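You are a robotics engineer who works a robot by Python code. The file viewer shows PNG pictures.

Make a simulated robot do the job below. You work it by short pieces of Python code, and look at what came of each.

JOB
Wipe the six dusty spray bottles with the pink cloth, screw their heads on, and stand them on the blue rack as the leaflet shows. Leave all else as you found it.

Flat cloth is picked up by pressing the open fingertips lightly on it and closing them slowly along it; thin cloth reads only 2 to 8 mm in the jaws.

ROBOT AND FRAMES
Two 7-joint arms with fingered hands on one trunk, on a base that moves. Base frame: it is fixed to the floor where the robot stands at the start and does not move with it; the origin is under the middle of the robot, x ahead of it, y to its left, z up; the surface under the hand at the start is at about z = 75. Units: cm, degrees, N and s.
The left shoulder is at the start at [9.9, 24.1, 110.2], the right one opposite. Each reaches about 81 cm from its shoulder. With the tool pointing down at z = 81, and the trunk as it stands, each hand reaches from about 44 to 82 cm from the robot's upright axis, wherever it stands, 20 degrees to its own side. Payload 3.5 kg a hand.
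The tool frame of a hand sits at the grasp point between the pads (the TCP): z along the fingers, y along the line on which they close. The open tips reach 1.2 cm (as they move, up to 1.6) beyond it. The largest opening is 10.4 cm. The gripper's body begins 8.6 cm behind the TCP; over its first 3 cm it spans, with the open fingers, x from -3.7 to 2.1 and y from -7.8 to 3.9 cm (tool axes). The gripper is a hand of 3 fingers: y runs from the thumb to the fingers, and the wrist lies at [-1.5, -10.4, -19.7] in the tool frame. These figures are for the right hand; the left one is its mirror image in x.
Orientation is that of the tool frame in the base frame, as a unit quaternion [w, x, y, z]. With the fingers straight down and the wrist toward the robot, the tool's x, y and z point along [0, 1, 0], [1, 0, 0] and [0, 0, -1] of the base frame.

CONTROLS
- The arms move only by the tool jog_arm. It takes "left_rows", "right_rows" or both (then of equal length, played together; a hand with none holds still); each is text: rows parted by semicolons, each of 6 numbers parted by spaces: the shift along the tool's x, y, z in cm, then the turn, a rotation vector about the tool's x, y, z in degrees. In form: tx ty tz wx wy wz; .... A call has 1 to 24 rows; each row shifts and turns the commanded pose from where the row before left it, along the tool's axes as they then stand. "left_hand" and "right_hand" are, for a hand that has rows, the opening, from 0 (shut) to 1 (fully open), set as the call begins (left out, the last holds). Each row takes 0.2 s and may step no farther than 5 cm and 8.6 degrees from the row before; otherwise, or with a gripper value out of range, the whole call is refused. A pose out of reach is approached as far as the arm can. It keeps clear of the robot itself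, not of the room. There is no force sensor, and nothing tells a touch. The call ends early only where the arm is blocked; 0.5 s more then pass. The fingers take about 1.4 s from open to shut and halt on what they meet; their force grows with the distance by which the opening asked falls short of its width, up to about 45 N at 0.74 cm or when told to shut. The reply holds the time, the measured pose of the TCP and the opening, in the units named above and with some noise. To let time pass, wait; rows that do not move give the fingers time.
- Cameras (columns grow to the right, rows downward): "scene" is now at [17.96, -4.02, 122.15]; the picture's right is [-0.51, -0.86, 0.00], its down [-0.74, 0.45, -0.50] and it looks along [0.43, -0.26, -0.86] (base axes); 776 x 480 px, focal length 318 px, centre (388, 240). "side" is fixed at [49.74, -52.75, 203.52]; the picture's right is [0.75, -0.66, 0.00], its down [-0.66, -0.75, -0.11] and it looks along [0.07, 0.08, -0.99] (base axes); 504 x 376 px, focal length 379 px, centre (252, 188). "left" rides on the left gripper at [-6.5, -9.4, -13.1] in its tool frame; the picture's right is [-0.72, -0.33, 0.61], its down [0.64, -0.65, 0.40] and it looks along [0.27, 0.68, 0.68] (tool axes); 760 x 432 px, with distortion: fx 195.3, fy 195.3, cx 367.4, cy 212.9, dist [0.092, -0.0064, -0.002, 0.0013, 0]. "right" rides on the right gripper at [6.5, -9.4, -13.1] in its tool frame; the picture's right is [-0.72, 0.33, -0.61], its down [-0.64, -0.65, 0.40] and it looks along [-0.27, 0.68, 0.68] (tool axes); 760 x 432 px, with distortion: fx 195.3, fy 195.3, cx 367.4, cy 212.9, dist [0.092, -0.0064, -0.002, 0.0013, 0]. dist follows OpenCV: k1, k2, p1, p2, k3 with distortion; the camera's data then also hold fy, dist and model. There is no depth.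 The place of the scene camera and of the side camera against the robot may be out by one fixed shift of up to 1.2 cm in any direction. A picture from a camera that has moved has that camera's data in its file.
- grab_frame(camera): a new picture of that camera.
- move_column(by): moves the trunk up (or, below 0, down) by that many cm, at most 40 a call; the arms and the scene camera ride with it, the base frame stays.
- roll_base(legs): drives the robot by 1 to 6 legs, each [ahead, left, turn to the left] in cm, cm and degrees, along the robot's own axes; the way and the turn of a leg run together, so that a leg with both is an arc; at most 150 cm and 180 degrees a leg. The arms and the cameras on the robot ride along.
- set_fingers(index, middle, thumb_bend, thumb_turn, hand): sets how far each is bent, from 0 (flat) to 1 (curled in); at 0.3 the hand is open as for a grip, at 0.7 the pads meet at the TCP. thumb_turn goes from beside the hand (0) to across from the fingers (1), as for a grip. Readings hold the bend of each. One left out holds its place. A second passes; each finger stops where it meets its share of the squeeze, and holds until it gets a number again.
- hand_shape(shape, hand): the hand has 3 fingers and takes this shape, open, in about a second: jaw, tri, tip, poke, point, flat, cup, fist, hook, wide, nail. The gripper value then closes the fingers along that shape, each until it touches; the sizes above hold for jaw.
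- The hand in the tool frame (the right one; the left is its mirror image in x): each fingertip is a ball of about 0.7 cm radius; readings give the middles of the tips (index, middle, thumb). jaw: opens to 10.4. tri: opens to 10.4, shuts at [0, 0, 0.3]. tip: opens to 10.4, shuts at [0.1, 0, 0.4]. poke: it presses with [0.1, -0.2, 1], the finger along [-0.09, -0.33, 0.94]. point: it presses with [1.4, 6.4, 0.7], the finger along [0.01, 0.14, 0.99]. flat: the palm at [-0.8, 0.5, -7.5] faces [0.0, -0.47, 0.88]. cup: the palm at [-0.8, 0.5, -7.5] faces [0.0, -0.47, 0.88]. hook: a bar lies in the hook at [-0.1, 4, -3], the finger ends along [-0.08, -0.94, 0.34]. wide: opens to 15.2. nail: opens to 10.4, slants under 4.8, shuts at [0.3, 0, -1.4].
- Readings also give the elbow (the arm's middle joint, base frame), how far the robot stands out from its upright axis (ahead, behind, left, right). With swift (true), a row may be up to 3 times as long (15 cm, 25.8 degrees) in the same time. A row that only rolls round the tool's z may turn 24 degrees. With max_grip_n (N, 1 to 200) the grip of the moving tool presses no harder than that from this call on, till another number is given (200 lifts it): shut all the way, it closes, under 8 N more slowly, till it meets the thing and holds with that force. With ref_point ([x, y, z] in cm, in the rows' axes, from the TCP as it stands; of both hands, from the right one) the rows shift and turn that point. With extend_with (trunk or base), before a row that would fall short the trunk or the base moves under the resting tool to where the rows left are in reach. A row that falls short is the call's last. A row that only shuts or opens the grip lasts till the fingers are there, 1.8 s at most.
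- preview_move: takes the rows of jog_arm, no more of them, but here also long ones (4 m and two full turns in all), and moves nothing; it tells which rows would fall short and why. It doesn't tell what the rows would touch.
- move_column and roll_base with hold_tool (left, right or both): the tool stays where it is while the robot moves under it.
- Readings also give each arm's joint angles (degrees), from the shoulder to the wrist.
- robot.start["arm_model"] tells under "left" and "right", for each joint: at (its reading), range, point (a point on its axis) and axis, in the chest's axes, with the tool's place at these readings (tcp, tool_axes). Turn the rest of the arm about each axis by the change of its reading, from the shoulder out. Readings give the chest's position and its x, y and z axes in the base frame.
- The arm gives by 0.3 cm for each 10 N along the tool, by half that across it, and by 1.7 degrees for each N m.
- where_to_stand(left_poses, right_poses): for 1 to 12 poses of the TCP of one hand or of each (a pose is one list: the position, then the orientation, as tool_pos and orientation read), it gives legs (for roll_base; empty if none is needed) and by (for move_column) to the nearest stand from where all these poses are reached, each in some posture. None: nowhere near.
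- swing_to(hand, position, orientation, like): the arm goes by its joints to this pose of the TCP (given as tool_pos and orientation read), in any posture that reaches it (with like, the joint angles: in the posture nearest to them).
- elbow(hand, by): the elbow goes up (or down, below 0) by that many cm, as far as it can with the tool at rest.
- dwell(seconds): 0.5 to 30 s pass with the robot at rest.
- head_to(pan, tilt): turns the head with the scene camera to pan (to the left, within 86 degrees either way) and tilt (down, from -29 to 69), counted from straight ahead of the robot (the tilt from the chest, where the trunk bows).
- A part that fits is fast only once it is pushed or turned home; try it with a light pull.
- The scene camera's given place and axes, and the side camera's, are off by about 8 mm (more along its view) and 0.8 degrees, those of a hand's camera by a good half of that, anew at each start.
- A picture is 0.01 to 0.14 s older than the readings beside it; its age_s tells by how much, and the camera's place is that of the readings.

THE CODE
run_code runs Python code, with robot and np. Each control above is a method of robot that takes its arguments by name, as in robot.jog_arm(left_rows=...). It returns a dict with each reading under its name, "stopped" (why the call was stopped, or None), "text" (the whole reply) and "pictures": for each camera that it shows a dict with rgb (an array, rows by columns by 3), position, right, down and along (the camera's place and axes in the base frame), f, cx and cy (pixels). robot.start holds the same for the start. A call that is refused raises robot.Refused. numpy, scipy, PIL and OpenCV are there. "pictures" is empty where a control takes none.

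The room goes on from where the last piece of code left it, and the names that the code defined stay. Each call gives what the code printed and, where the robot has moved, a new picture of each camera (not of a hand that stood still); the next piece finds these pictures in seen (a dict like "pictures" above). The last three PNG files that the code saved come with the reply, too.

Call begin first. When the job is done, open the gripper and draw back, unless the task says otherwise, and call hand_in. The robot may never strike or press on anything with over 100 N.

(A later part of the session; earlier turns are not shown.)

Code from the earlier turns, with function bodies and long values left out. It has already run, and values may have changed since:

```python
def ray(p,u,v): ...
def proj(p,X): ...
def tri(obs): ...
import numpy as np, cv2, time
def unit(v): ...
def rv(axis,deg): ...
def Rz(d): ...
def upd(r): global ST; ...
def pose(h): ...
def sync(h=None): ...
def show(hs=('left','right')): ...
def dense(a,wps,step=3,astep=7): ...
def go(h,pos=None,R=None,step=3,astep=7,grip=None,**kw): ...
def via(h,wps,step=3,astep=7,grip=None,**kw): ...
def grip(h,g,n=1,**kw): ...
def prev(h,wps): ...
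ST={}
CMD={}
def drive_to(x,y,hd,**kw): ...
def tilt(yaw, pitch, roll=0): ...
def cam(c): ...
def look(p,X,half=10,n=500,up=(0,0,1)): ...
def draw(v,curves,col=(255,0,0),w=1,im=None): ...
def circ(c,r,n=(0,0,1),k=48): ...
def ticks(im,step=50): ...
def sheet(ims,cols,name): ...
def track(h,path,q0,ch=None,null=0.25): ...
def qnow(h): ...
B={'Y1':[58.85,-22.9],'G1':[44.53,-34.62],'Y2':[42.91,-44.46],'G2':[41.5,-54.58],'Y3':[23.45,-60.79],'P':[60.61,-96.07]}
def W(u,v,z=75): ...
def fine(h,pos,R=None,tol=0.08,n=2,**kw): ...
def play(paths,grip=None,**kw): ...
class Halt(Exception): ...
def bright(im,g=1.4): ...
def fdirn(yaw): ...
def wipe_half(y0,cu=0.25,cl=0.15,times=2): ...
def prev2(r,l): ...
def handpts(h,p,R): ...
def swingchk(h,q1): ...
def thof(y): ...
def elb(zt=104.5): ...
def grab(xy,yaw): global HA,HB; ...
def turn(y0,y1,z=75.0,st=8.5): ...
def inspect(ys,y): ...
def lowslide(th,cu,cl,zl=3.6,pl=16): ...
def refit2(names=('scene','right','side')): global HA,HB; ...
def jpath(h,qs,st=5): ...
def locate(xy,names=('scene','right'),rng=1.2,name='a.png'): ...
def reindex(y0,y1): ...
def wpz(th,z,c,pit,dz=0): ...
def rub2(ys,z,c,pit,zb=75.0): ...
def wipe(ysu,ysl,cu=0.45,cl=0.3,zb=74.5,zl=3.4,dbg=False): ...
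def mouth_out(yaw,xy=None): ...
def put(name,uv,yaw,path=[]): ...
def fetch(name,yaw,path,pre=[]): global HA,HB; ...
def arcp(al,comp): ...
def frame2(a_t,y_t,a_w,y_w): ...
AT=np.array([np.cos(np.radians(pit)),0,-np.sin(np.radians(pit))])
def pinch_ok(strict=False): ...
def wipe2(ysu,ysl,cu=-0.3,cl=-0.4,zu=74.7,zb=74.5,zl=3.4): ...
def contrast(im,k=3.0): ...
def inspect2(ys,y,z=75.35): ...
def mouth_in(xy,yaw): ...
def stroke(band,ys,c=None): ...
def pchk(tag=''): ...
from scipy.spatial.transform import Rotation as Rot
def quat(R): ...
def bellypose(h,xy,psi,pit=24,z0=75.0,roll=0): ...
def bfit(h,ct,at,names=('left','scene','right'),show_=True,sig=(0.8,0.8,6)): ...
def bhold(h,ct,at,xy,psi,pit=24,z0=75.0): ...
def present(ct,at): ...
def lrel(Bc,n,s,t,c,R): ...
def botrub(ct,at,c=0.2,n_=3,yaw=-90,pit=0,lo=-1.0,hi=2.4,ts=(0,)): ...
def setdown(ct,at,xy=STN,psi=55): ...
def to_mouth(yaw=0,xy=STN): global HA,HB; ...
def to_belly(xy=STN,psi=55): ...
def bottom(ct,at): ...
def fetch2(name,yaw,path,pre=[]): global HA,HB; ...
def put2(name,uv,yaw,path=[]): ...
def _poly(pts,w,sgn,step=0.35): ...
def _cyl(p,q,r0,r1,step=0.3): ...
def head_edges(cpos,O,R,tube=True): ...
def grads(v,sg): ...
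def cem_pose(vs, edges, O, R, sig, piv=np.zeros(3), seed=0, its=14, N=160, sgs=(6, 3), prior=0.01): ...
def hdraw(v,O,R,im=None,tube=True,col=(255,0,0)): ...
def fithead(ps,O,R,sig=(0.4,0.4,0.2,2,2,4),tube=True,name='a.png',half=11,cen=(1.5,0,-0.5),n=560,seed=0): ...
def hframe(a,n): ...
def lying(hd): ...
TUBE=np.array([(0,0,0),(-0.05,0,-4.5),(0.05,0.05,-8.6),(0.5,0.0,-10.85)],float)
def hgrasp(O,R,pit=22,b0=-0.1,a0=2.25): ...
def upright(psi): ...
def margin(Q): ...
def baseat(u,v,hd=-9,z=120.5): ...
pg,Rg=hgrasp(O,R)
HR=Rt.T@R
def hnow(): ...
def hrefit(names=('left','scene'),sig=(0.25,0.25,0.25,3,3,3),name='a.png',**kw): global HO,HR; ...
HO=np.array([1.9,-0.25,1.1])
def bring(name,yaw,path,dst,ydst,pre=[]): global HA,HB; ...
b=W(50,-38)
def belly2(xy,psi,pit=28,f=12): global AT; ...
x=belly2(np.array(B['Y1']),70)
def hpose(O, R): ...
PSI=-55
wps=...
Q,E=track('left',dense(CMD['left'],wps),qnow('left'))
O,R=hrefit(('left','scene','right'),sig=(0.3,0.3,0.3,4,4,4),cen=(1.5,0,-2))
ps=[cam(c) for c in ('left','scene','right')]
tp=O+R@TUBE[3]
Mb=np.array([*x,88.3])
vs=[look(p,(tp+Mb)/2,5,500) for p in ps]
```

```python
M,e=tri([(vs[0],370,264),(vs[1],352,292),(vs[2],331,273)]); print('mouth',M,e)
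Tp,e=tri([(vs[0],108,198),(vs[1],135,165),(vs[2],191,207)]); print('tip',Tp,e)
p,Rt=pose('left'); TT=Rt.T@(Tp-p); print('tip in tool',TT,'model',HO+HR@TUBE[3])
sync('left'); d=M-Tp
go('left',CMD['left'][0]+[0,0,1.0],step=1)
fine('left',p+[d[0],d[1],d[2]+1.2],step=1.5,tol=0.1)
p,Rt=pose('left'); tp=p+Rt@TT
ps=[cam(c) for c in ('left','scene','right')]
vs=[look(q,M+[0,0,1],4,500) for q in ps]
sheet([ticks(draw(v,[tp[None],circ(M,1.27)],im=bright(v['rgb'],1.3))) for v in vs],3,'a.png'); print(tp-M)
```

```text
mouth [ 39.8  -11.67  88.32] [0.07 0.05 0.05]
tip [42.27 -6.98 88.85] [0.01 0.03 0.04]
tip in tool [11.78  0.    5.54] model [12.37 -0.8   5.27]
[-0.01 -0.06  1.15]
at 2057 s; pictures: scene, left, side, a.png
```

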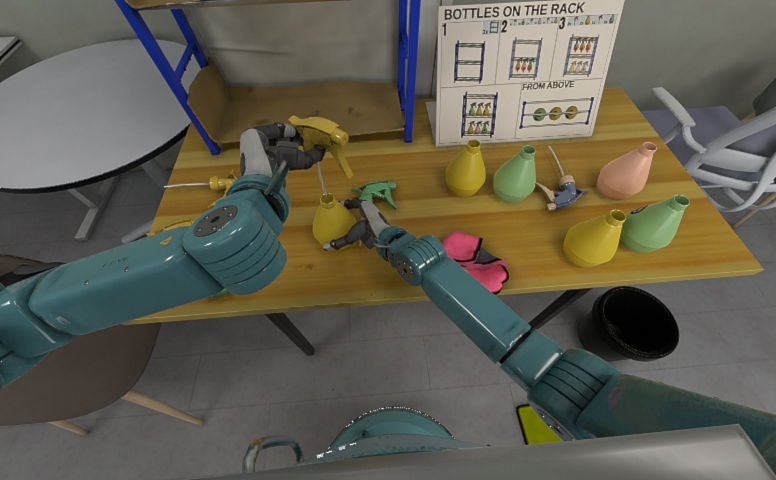

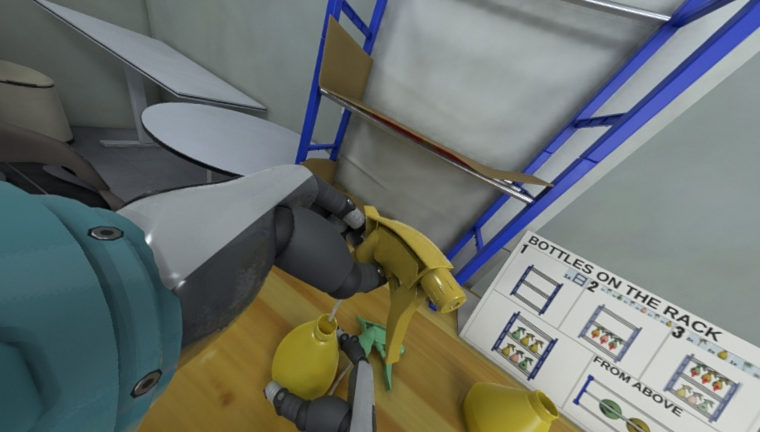

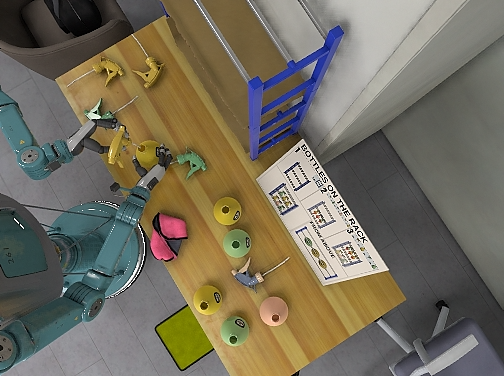

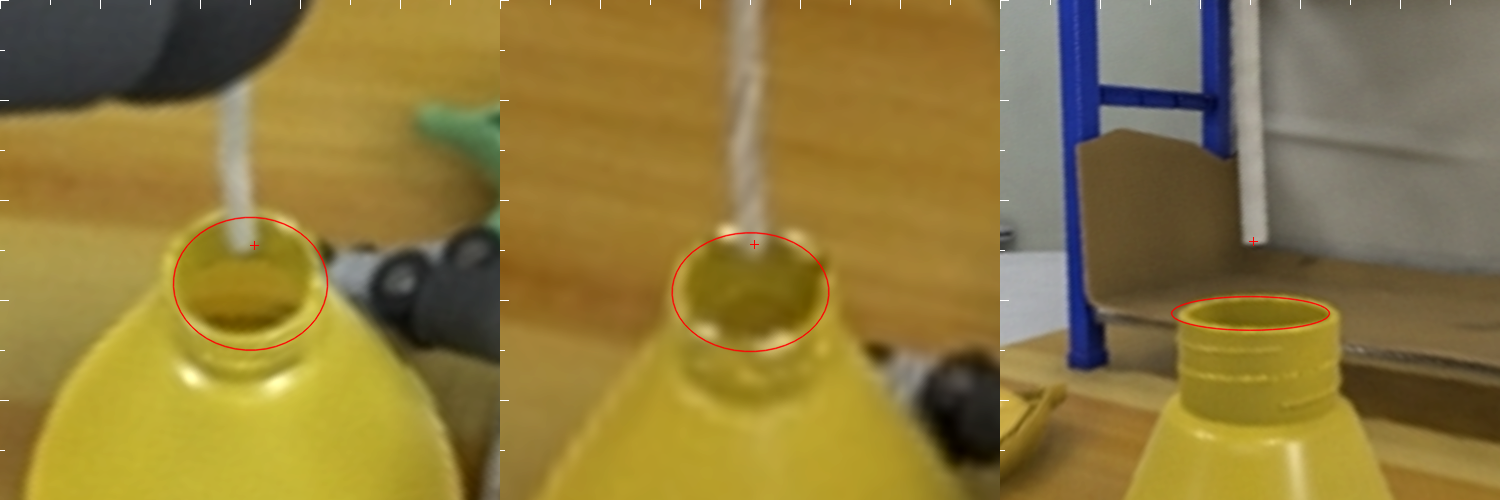

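```python
HO=np.array([1.95,-0.25,1.1]); nT=unit(np.array([0,-1.,0])+0.5*(HR[:,0]-[0,-1,0]))
aT=unit(HO-(TT-0.5*nT)); HR=hframe(aT,nT); print(np.round(HR,2))
sync('left'); p,Rt=CMD['left']
via('left',[(p-[0,0,2.5],Rt)],step=1.0)
tg=hpose(M+[0,0,2.2],upright(PSI)); print(tg[0]-(p-[0,0,2.5]),np.degrees(Rot.from_matrix(tg[1]@Rt.T).as_rotvec()))
via('left',[tg],step=1.0); show()
O,R=hrefit(('left','scene','right'),sig=(0.25,0.25,0.25,2.5,2.5,3),tube=False,cen=(1.5,0,2),half=7.5)
```

```text
[[ 0.07 -0.41 -0.91]
 [-1.   -0.01 -0.07]
 [ 0.02  0.91 -0.41]]
[ 0.95  0.56 -7.24] [-3.43  5.85 -3.5 ]
left pos [ 40.01 -11.13  92.65] err [-0.01  0.14 -0.07] aerr 0.4 z [ 0.5  -0.76 -0.41] y [ 0.81  0.58 -0.07] gap 2.24 q [ 42.  38. -69. 119. -18. -67. 154.] elb [ 14.  26. 100.]
right pos [ 40.26 -11.5   79.33] err [ 0.05 -0.13  0.16] aerr 0.1 z [ 0.3   0.83 -0.47] y [ 0.94 -0.34 -0.  ] gap 8.71 q [ 23.   1. -37.  74.  19. -18.  63.] elb [ -1. -37.  92.]
 t 2060.1 base [-13.61, -11.53, -8.5] chest [-9.24, -12.12, 120.64] stopped None
head [ 39.73 -11.43  89.97] a [0.02 0.02 1.  ] n [-0.83 -0.55  0.03] score 0.434
in hand [ 2.43 -0.2   1.18] change [0.48 0.05 0.08] [ 1.6 -0.  -1.1]
at 2060 s; pictures: scene, left, side, a.png
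```

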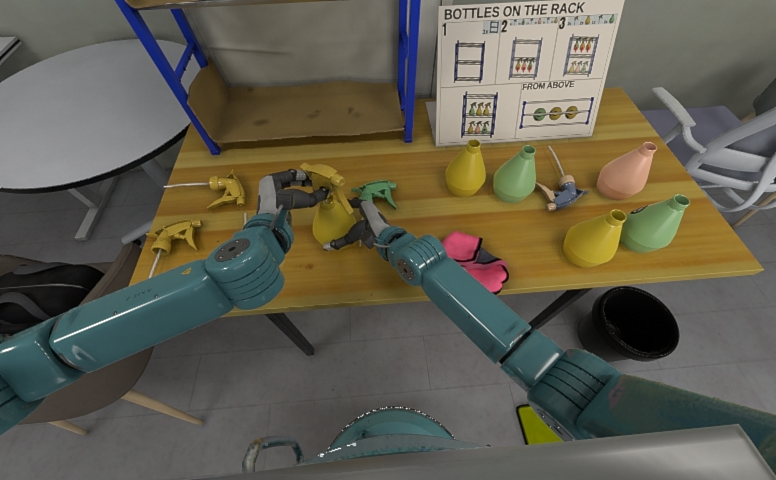

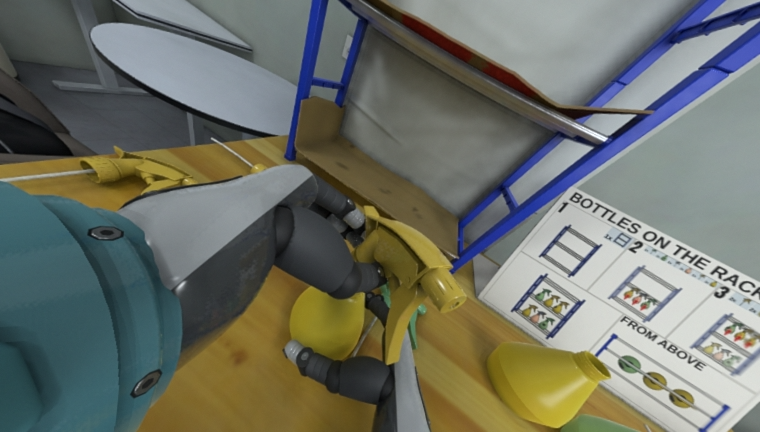

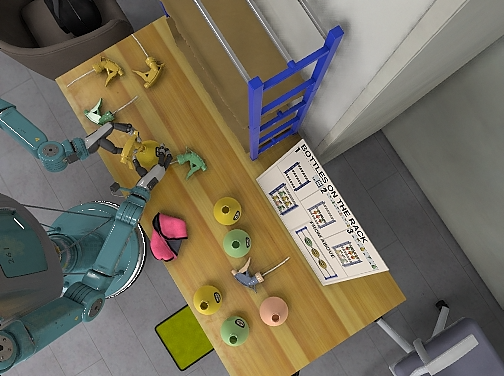

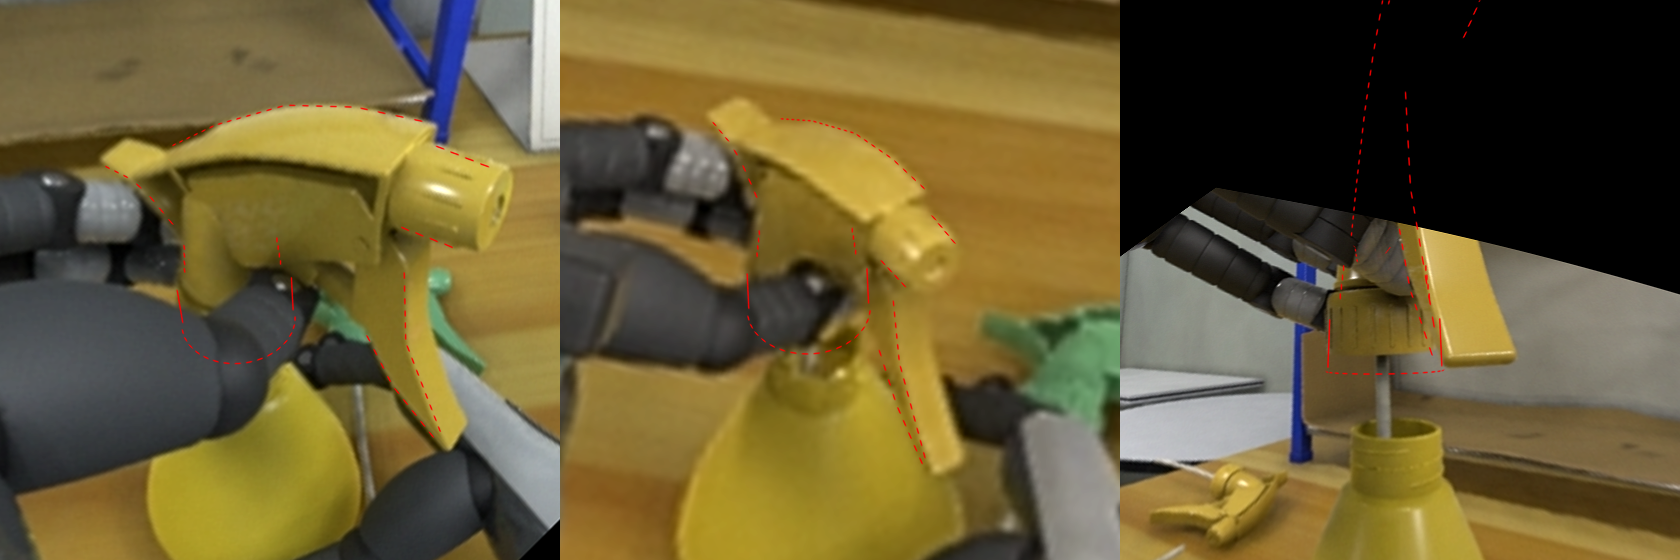

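```python
HO=np.array([1.95,-0.25,1.1]); HR=hframe(aT,nT)
def neckviews(M,half=3,n=600,names=('right','scene','left')):
    vs=[look(cam(c),M+[0,0,1.0],half,n) for c in names]
    sheet([ticks(bright(v['rgb'],1.5)) for v in vs],len(vs),'a.png'); return vs
vs=neckviews(M)
for v in vs: d=v['position']-M; print(np.round(d,1),np.degrees(np.arctan2(d[1],d[0])))
```

```text
[-11.5  -4.8   2.7] -157.17247609555747
[-39.   -2.8  45.4] -175.93188085119164
[-12.6   3.1  16.4] 166.0622867479252
at 2060 s; pictures: a.png
```

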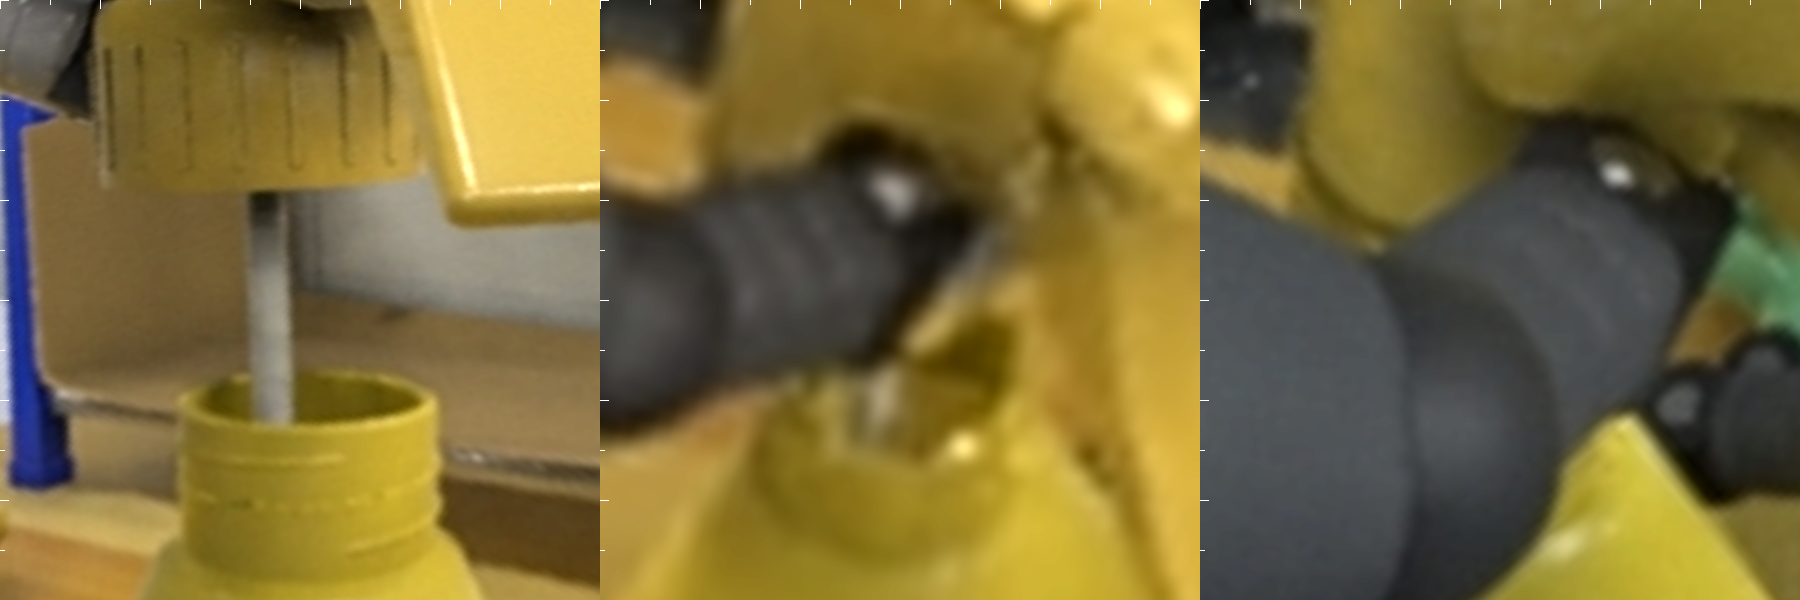

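```python
def latdir(v,M): d=M-v['position']; d[2]=0; d=unit(d); return np.array([d[1],-d[0],0]),d
r1,d1=latdir(vs[0],M); print('neck lateral',(309-300)/100)
M=M+r1*0.09
p,Rt=pose('left'); Oa=p+Rt@HO; obs=[(p,Rt,vs[0],264,182)]
print('predicted collar px',proj(vs[0],Oa[None]))
def ho_solve(obs,prior,w=0.05):
    A=[];b=[]
    for p,Rt,v,u_,v_ in obs:
        o,d=ray(v,u_,v_); Mx=np.eye(3)-np.outer(d,d); A.append(Mx@Rt); b.append(Mx@(o-p))
    A.append(w*np.eye(3)); b.append(w*prior); return np.linalg.lstsq(np.vstack(A),np.concatenate(b),rcond=None)[0]
HO=ho_solve(obs,HO); print(HO)
sync('left')
via('left',[hpose(M+[0,0,2.0],upright(ps)) for ps in (-55,-70,-85,-100)],step=1.0,astep=6)
vs=neckviews(M,names=('right','scene')); p,Rt=pose('left'); print('predicted collar px',proj(vs[0],(p+Rt@HO)[None])); show(('left',))
```

```text
neck lateral 0.09
predicted collar px [[286.94 186.68]]
[ 2.   -0.21  0.88]
predicted collar px [[299.13 197.68]]
left pos [ 40.18 -11.82  92.5 ] err [-0.01  0.01  0.02] aerr 0.3 z [-0.17 -0.9  -0.41] y [ 0.99 -0.16 -0.06] gap 2.23 q [ 72.  50. -95.  98.  14.  -1. 133.] elb [ 19.  30. 111.]
 t 2062.5 base [-13.61, -11.53, -8.5] chest [-9.25, -12.12, 120.64] stopped None
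at 2062 s; pictures: scene, left, side, a.png
```

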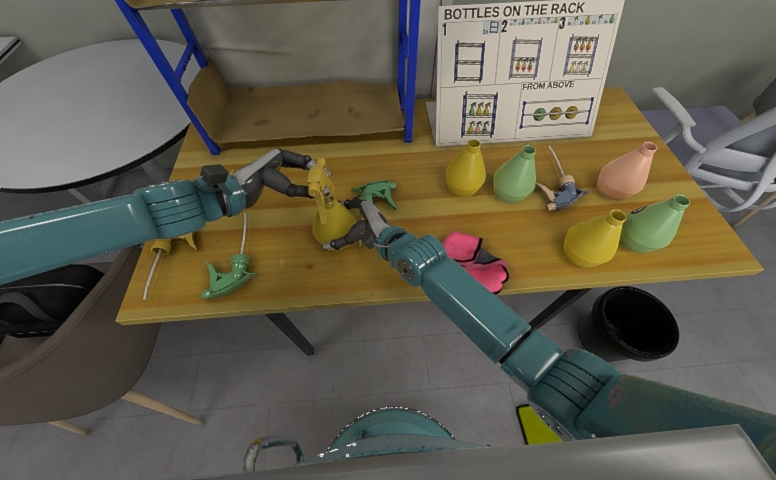

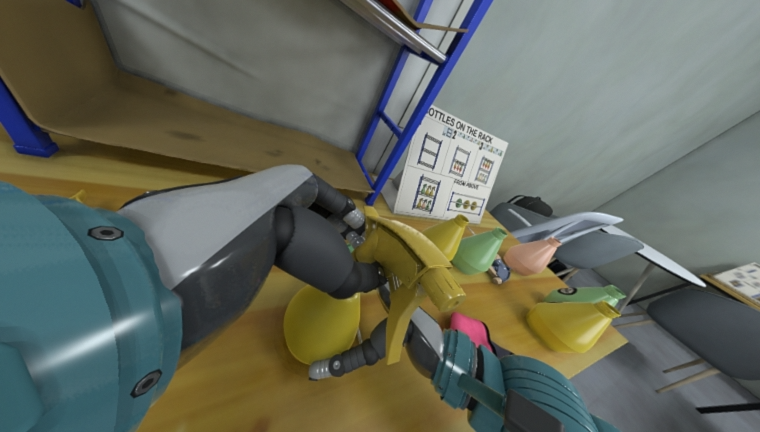

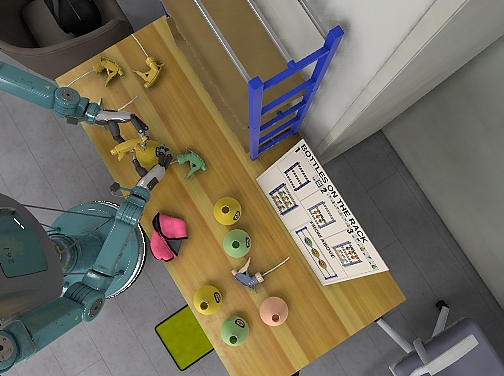

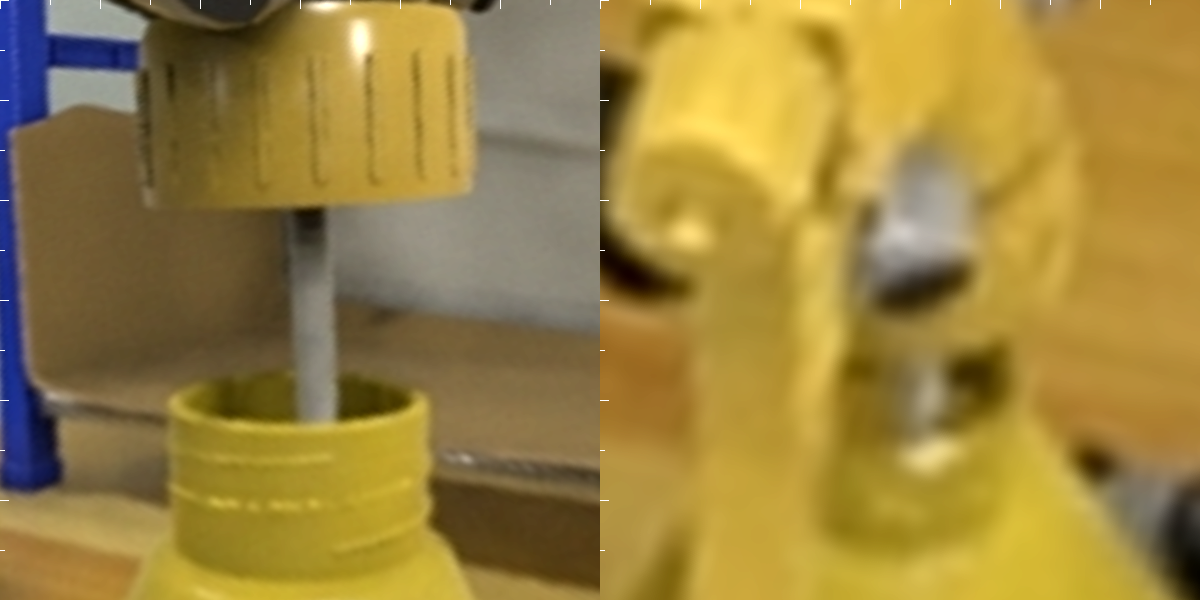

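```python
obs.append((p,Rt,vs[0],308.5,199)); HO=ho_solve(obs,HO); print(HO)
def hgo(dz,psi,step=0.5,astep=6,corr=True):
    tg=hpose(M+[0,0,dz],upright(psi)); 
    return fine('left',*tg,step=step,astep=astep,tol=0.07,n=2) if corr else go('left',*tg,step=step,astep=astep)
def hstate(tag=''):
    O,R=hnow(); print(tag,'collar-M',O-M,'yaw %.0f'%(np.degrees(np.arctan2(R[1,0],R[0,0]))+90),'errL',pose('left')[0]-CMD['left'][0],'errR',pose('right')[0]-CMD['right'][0],'gapL',ST['left_finger_gap'])
def side(n=400): return ticks(bright(look(cam('right'),M+[0,0,-0.3],3,n)['rgb'],1.5))
sync('left')
via('left',[hpose(M+[0,0,1.5],upright(ps)) for ps in (-85,-70,-55,-40,-30)],step=1.0,astep=7)
ims=[]
hgo(0.4,-30); hstate(); ims.append(side())
for dz in (-0.1,-0.5):
    go('left',CMD['left'][0]+[0,0,dz-(hnow()[0]-M)[2]],step=0.25); hstate(); ims.append(side())
sheet(ims,3,'a.png')
```

```text
[ 1.99 -0.07  0.9 ]
 collar-M [-0.06  0.01  0.42] yaw -30 errL [ 0.05  0.03 -0.11] errR [ 0.06 -0.13  0.15] gapL 2.2
 collar-M [-0.02  0.03 -0.01] yaw -30 errL [ 0.09  0.04 -0.02] errR [ 0.06 -0.13  0.15] gapL 2.2
 collar-M [ 0.1  -0.06 -0.21] yaw -30 errL [ 0.2  -0.03  0.27] errR [ 0.05 -0.13  0.13] gapL 2.25
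at 2069 s; pictures: scene, left, side, a.png
```

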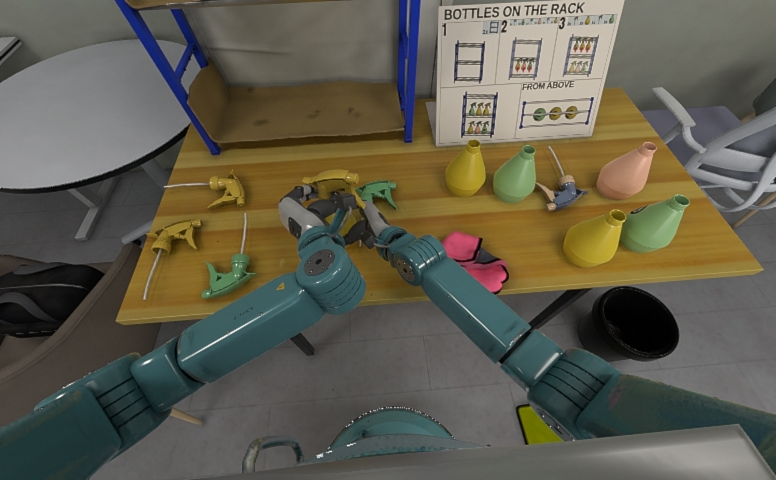

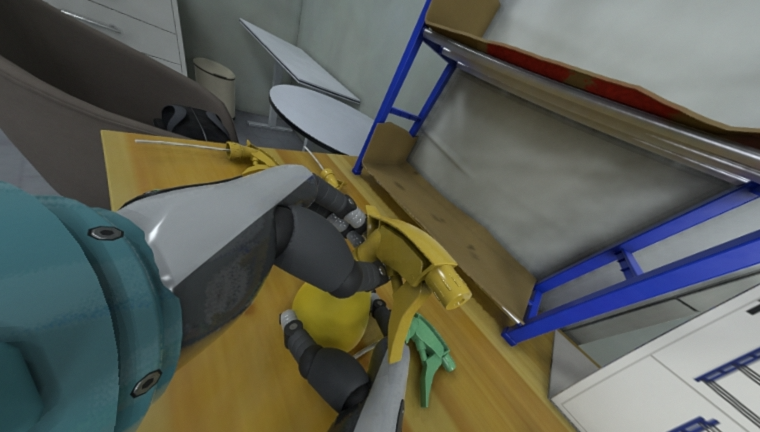

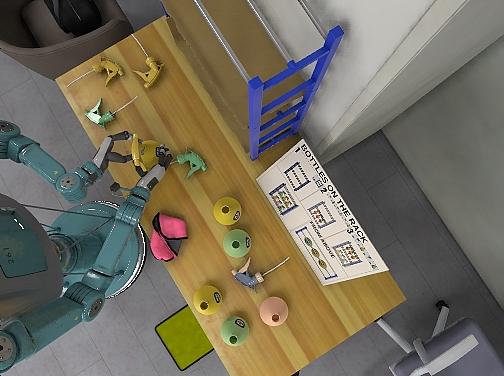

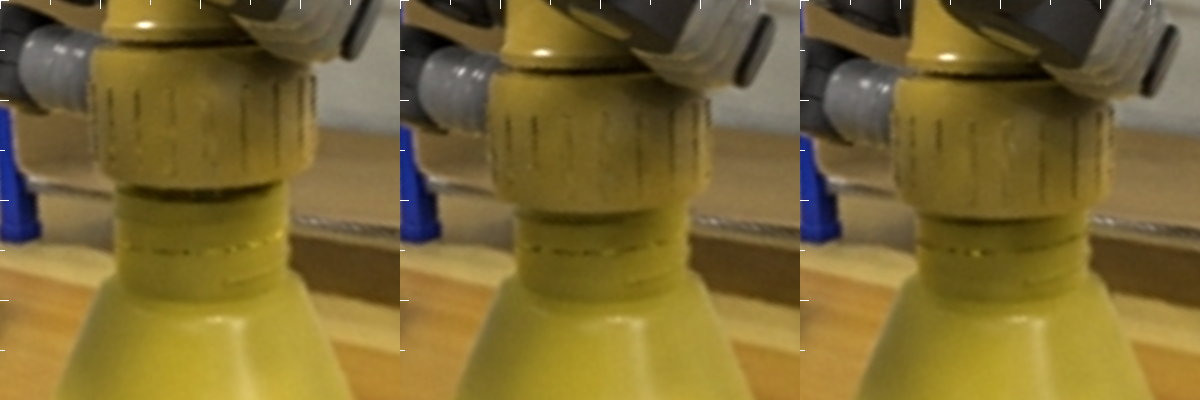

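```python
import inspect
hstate('now')
print(ST.keys())
im=side(600)
from PIL import Image
Image.fromarray(np.asarray(im).astype(np.uint8)).save('a.png')
c=cam('scene'); Image.fromarray(c['rgb']).save('b.png')
c=cam('left'); Image.fromarray(c['rgb']).save('c.png')
```

```text
now collar-M [ 0.1  -0.06 -0.21] yaw -30 errL [ 0.2  -0.03  0.27] errR [ 0.05 -0.13  0.13] gapL 2.25
dict_keys(['stopped', 'text', 'time', 'left_tool_pos', 'left_orientation', 'left_finger_gap', 'left_shape', 'left_bend', 'left_fingertips', 'left_joint angles', 'left_elbow', 'right_tool_pos', 'right_orientation', 'right_finger_gap', 'right_shape', 'right_bend', 'right_fingertips', 'right_joint angles', 'right_elbow', 'trunk travel left (down, up)', 'robot x, y, heading', 'stands out', 'chest position', 'chest axes', 'head pan, tilt', 'arm_model', "right joints allow a turn about the tool's z of", "left joints allow a turn about the tool's z of", 'right hand out of reach, approached as far as the arm can', 'left hand out of reach, approached as far as the arm can'])
at 2069 s; pictures: a.png, b.png, c.png
```

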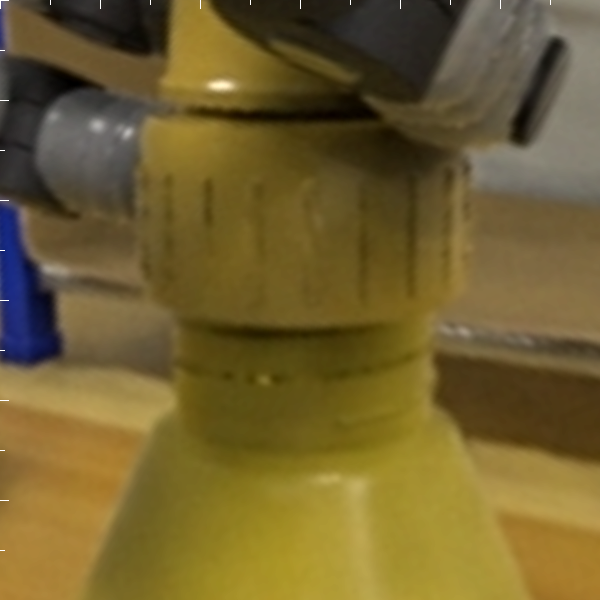

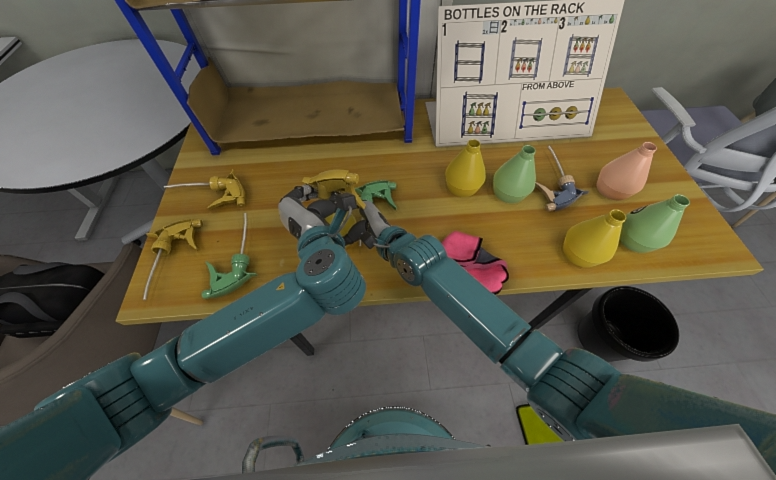

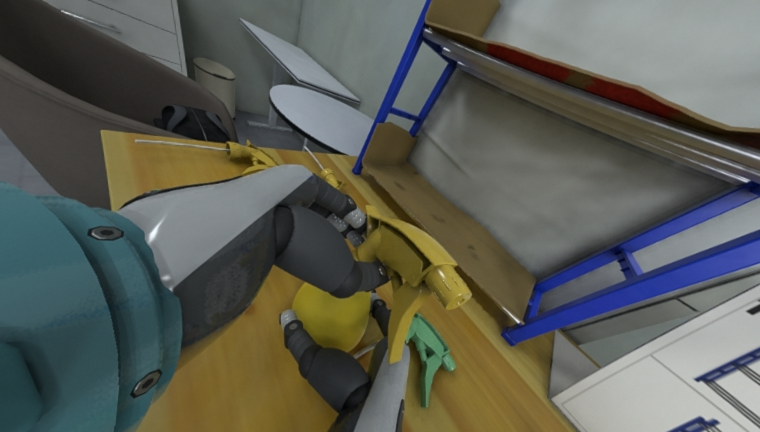

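```python
O,R=hnow()
pc,Rc=CMD['left']
Oc=pc+Rc@HO; Rcm=Rc@HR
print('cmd collar',Oc-M, Rcm)
def turn_about(h,c,ang,dz=0,astep=5):
    p,Rt=CMD[h]; n=max(1,int(np.ceil(abs(ang)/astep)))
    path=[(c+Rz(ang*i/n)@(p-c)+np.array([0,0,dz*i/n]),Rz(ang*i/n)@Rt) for i in range(1,n+1)]
    return play({h:path})
ims=[side(400)]
ax=Oc.copy(); ax[:2]=(Oc[:2]+O[:2])/2
for k in range(3):
    turn_about('left',ax,-20,0.02)
    hstate(str(k)); ims.append(side(400))
Image.fromarray(np.hstack([np.asarray(i) for i in ims]).astype(np.uint8)).save('a.png')
```

```text
cmd collar [-0.1  -0.03 -0.48] [[-0.5   0.87 -0.  ]
 [-0.87 -0.5   0.  ]
 [-0.    0.    1.  ]]
0 collar-M [ 0.    0.02 -0.19] yaw -50 errL [ 0.1  -0.    0.27] errR [ 0.03 -0.14  0.13] gapL 2.33
1 collar-M [ 0.07  0.12 -0.12] yaw -70 errL [0.14 0.08 0.32] errR [ 0.03 -0.15  0.14] gapL 2.33
2 collar-M [ 0.02  0.16 -0.1 ] yaw -90 errL [0.08 0.11 0.32] errR [ 0.02 -0.15  0.15] gapL 2.3
at 2073 s; pictures: scene, left, side, a.png
```

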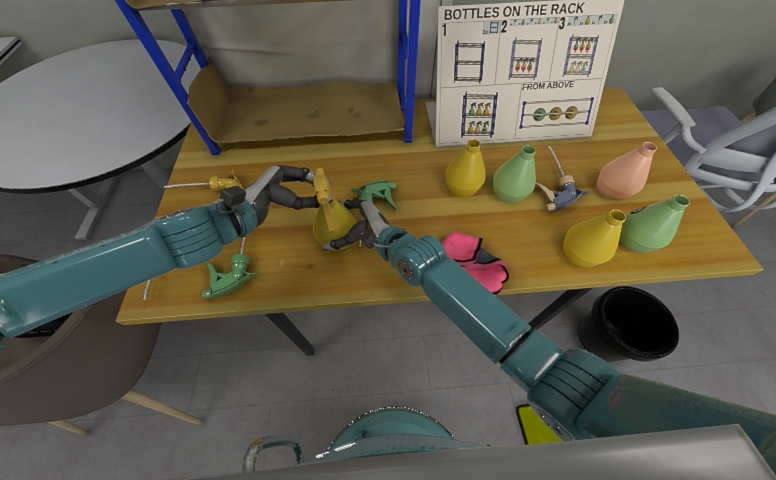

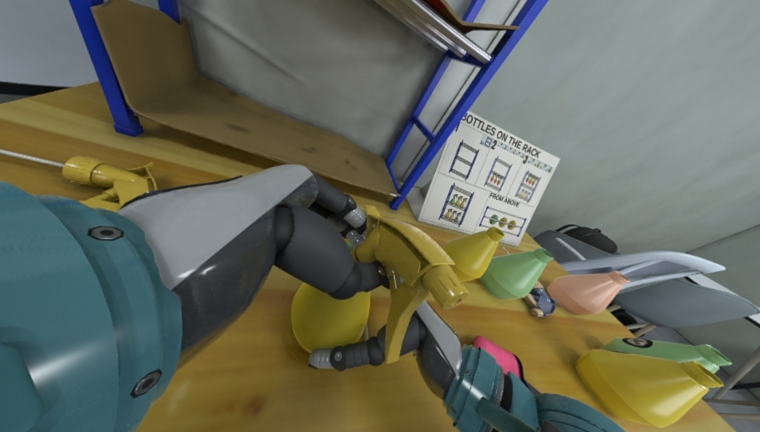

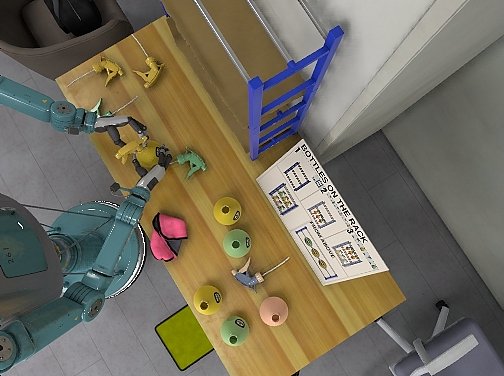

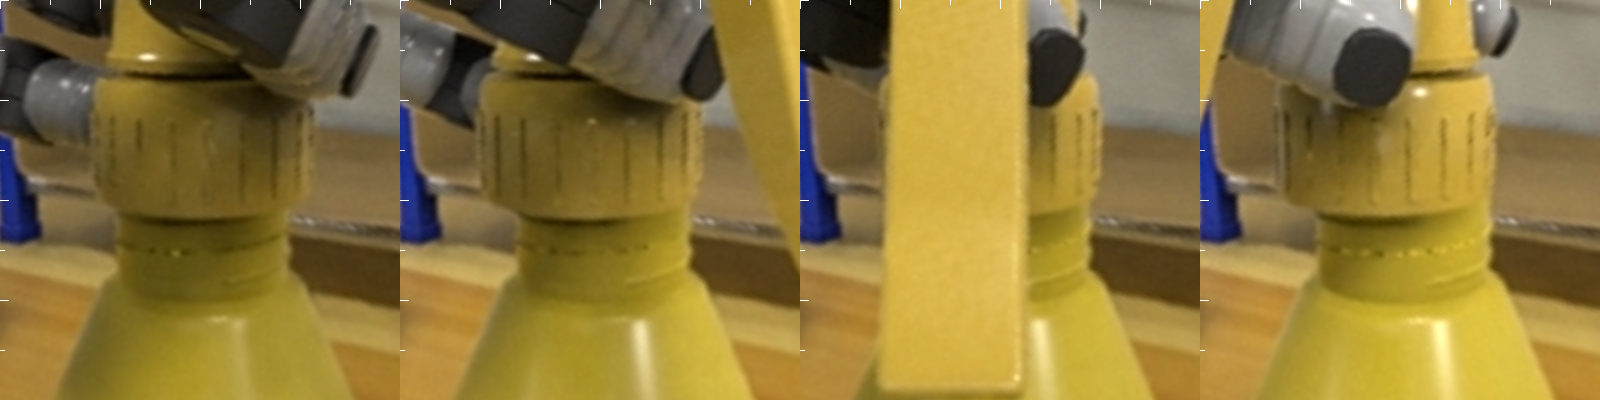

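```python
c=cam('right')
dv=M-np.array(c['position']); print(dv,np.linalg.norm(dv)); 
DEP=unit(np.array([dv[0],dv[1],0])); LAT=np.array([DEP[1],-DEP[0],0]); print(DEP,LAT)
p,Rt=CMD['left']
go('left',p+[0,0,0.9],step=0.5)
ims=[side(500)]; hstate('up')
go('left',CMD['left'][0]+0.25*LAT,step=0.5)
ims.append(side(500)); hstate('shift')
ims.append(ticks(bright(look(cam('scene'),M,5,500)['rgb'],1.2)))
Image.fromarray(np.hstack([np.asarray(i) for i in ims]).astype(np.uint8)).save('a.png')
```

```text
[11.54  4.77 -2.72] 12.776826433788852
[0.92 0.38 0.  ] [ 0.38 -0.92  0.  ]
up collar-M [0.08 0.13 0.37] yaw -90 errL [ 0.14  0.07 -0.11] errR [ 0.03 -0.14  0.17] gapL 2.26
shift collar-M [ 0.11 -0.14  0.37] yaw -90 errL [ 0.07  0.04 -0.11] errR [ 0.04 -0.16  0.16] gapL 2.22
at 2074 s; pictures: scene, left, side, a.png
```

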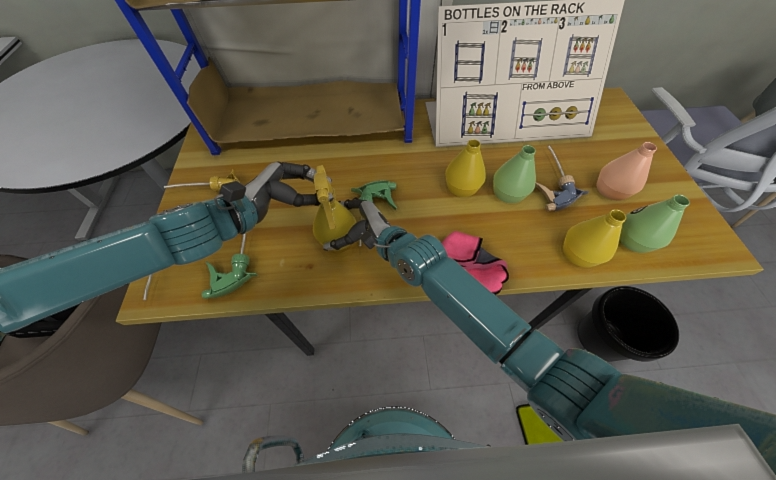

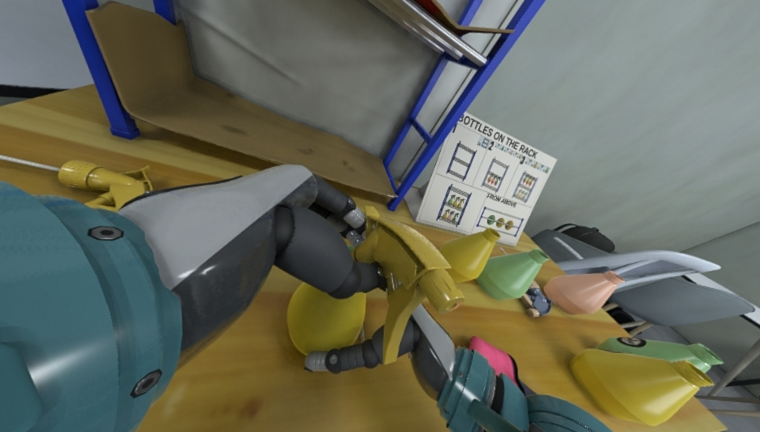

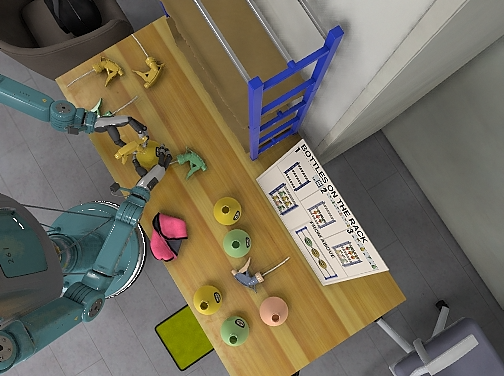

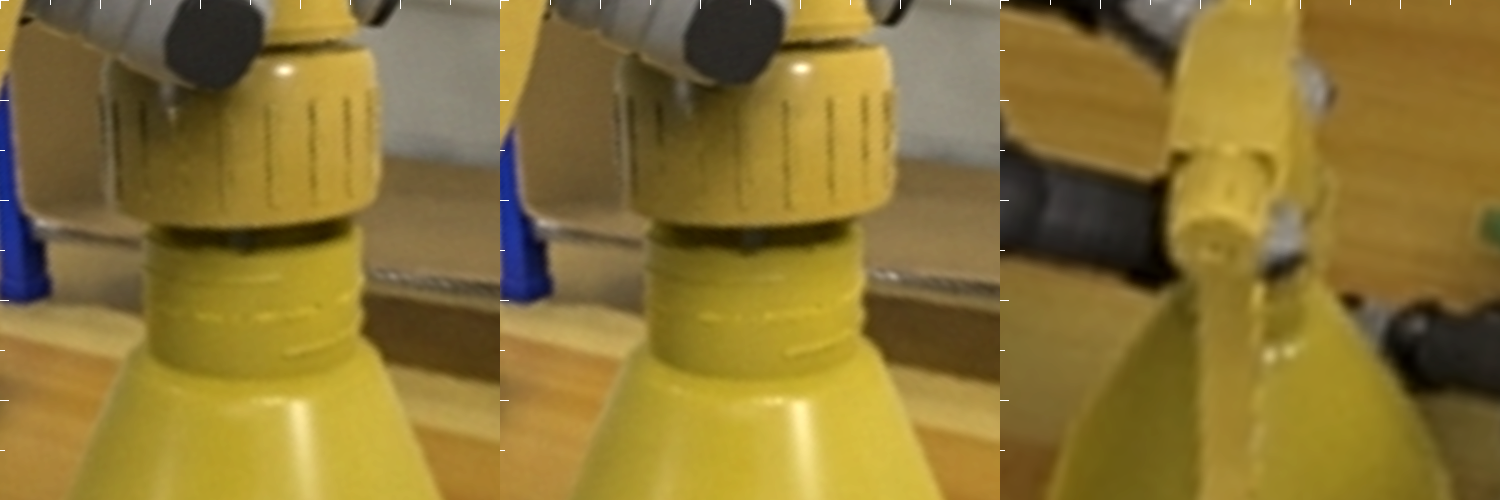

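```python
P0,R0=CMD['left']; P0=P0.copy()
ims=[]
def avgpose(h,n=3):
    a=[]
    for i in range(n):
        upd(robot.dwell(seconds=0.5)); a.append(pose(h)[0])
    return np.mean(a,0)
for d in [-0.7,-0.35,0,0.35,0.7]:
    go('left',P0+d*DEP,step=0.5)
    a=pose('left')[0]
    go('left',P0+d*DEP+[0,0,-0.8],step=0.3)
    b=pose('left')[0]
    print(d,'moved',b-a); hstate(' ')
    ims.append(side(320))
    go('left',P0+d*DEP,step=0.5)
go('left',P0,step=0.5)
Image.fromarray(np.hstack([np.asarray(i) for i in ims]).astype(np.uint8)).save('a.png')
```

```text
-0.7 moved [-0.08  0.07 -0.39]
  collar-M [-0.42 -0.29 -0.11] yaw -90 errL [0.18 0.15 0.21] errR [ 0.02 -0.15  0.16] gapL 2.26
-0.35 moved [ 0.17  0.03 -0.68]
  collar-M [-0.03 -0.27 -0.16] yaw -90 errL [0.26 0.04 0.16] errR [-0.01 -0.02  0.07] gapL 2.17
0 moved [-0.05 -0.15 -0.51]
  collar-M [ 0.2 -0.2 -0.1] yaw -90 errL [ 0.16 -0.02  0.22] errR [-0.02 -0.01  0.07] gapL 2.19
0.35 moved [ 0.13 -0.21 -0.68]
  collar-M [ 0.49 -0.16 -0.11] yaw -90 errL [ 0.13 -0.12  0.21] errR [-0.03 -0.01  0.08] gapL 2.19
0.7 moved [ 0.04  0.03 -0.62]
  collar-M [ 0.75  0.16 -0.18] yaw -90 errL [0.07 0.07 0.14] errR [-0.04  0.    0.09] gapL 2.22
at 2087 s; pictures: scene, side, a.png
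```

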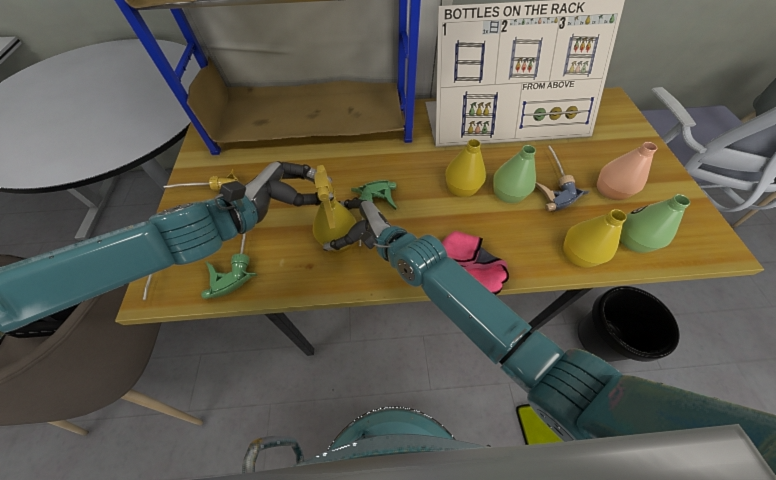

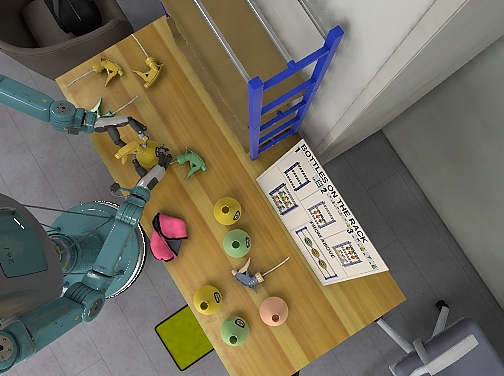

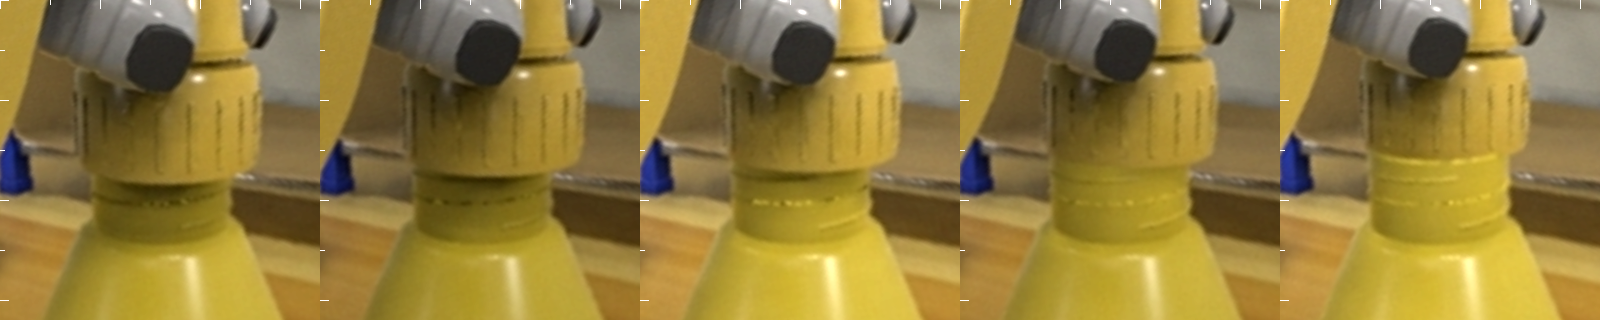

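```python
from scipy import ndimage as ndi
def rect(c,Mc,half=3.0,n=600):
    # picture of the vertical plane through Mc that faces the camera
    dv=Mc-np.array(c['position']); dep=unit(np.array([dv[0],dv[1],0])); lat=np.array([dep[1],-dep[0],0])
    s=(np.arange(n)+0.5)/n*2*half-half
    X,Z=np.meshgrid(s,-s)
    P=Mc+X[...,None]*lat+Z[...,None]*np.array([0,0,1.])
    uv=proj(c,P.reshape(-1,3)).reshape(n,n,2).astype(np.float32)
    import cv2
    return cv2.remap(c['rgb'],uv[...,0],uv[...,1],cv2.INTER_CUBIC).astype(float),s
def rectN(Mc,k=3,**kw):
    a=[rect(cam('right'),Mc,**kw) for i in range(k)]
    return np.mean([x[0] for x in a],0),a[0][1]
def edge_at(im,s,z0,z1,x,w=0.3):
    r=(-s>=z0)&(-s<=z1)
    f=im[r]; f=f/(f.sum(2,keepdims=True)+30)*300
    g=np.linalg.norm(ndi.gaussian_filter1d(f.mean(0),4,axis=0,order=1),axis=1)
    m=np.where(abs(s-x)<w)[0]; i=m[np.argmax(g[m])]
    j=np.arange(i-8,i+9); wgt=np.maximum(g[j]-0.6*g[i],0)
    return (s[j]*wgt).sum()/wgt.sum()
im,s=rectN(M)
print(im.shape)
cl,cr=edge_at(im,s,0.75,1.3,-1.6),edge_at(im,s,0.75,1.3,1.7)
nl,nr=edge_at(im,s,-1.2,-0.2,-1.3),edge_at(im,s,-1.2,-0.2,1.3)
print(cl,cr,nl,nr,(cl+cr)/2-(nl+nr)/2,cr-cl,nr-nl)
hstate()
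o=np.clip(im*1.5,0,255).astype(np.uint8).copy()
for x,z in [(cl,1),(cr,1),(nl,-.7),(nr,-.7)]:
    o[int(300-z*100)-20:int(300-z*100)+20,int(300+x*100)]=[255,0,0]
Image.fromarray(o).save('a.png')
```

```text
(600, 600, 3)
-1.4221117175861913 1.6910743758660765 -1.2533325076090602 1.227903132432021 0.14719601672846216 3.113186093452268 2.4812356400410813
 collar-M [ 0.11 -0.03  0.42] yaw -90 errL [ 0.07  0.15 -0.06] errR [-0.02 -0.02  0.08] gapL 2.15
at 2087 s; pictures: a.png
```

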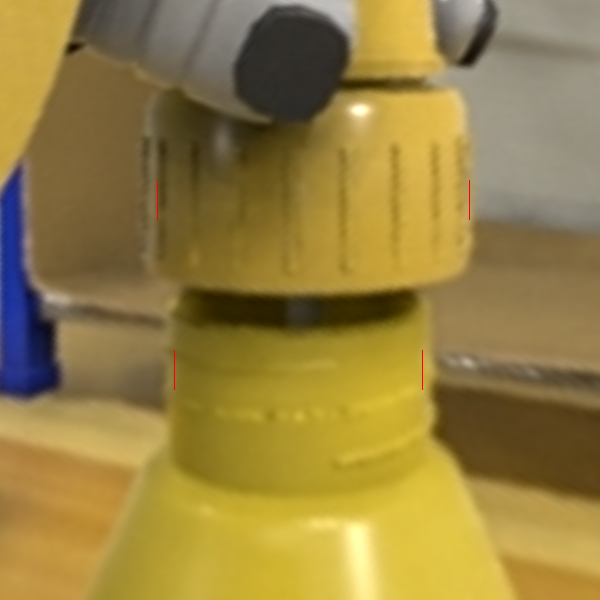

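```python
ims=[]
def sidei(n=320,k=1):
    im,s=rectN(M,k=k,n=n); return np.asarray(ticks(bright(np.clip(im,0,255).astype(np.uint8),1.5)))
for d in [-0.15,0.05,0.2,0.35,0.5]:
    q=P0+d*DEP-0.15*LAT
    go('left',q,step=0.5)
    go('left',q+[0,0,-1.0],step=0.3)
    O,R=hnow(); print(d,'dep %.2f lat %.2f z %.2f'%((O-M)@DEP,(O-M)@LAT,(O-M)[2]),pose('left')[0]-CMD['left'][0])
    ims.append(sidei(320))
    go('left',q,step=0.5)
Image.fromarray(np.hstack(ims).astype(np.uint8)).save('a.png')
```

```text
-0.15 dep -0.01 lat 0.06 z -0.21 [0.17 0.03 0.31]
0.05 dep 0.14 lat 0.13 z -0.24 [ 0.14 -0.04  0.28]
0.2 dep 0.45 lat -0.06 z -0.24 [0.23 0.19 0.28]
0.35 dep 0.55 lat 0.00 z -0.28 [0.21 0.11 0.24]
0.5 dep 0.64 lat 0.02 z -0.23 [0.15 0.07 0.29]
at 2100 s; pictures: scene, left, side, a.png
```

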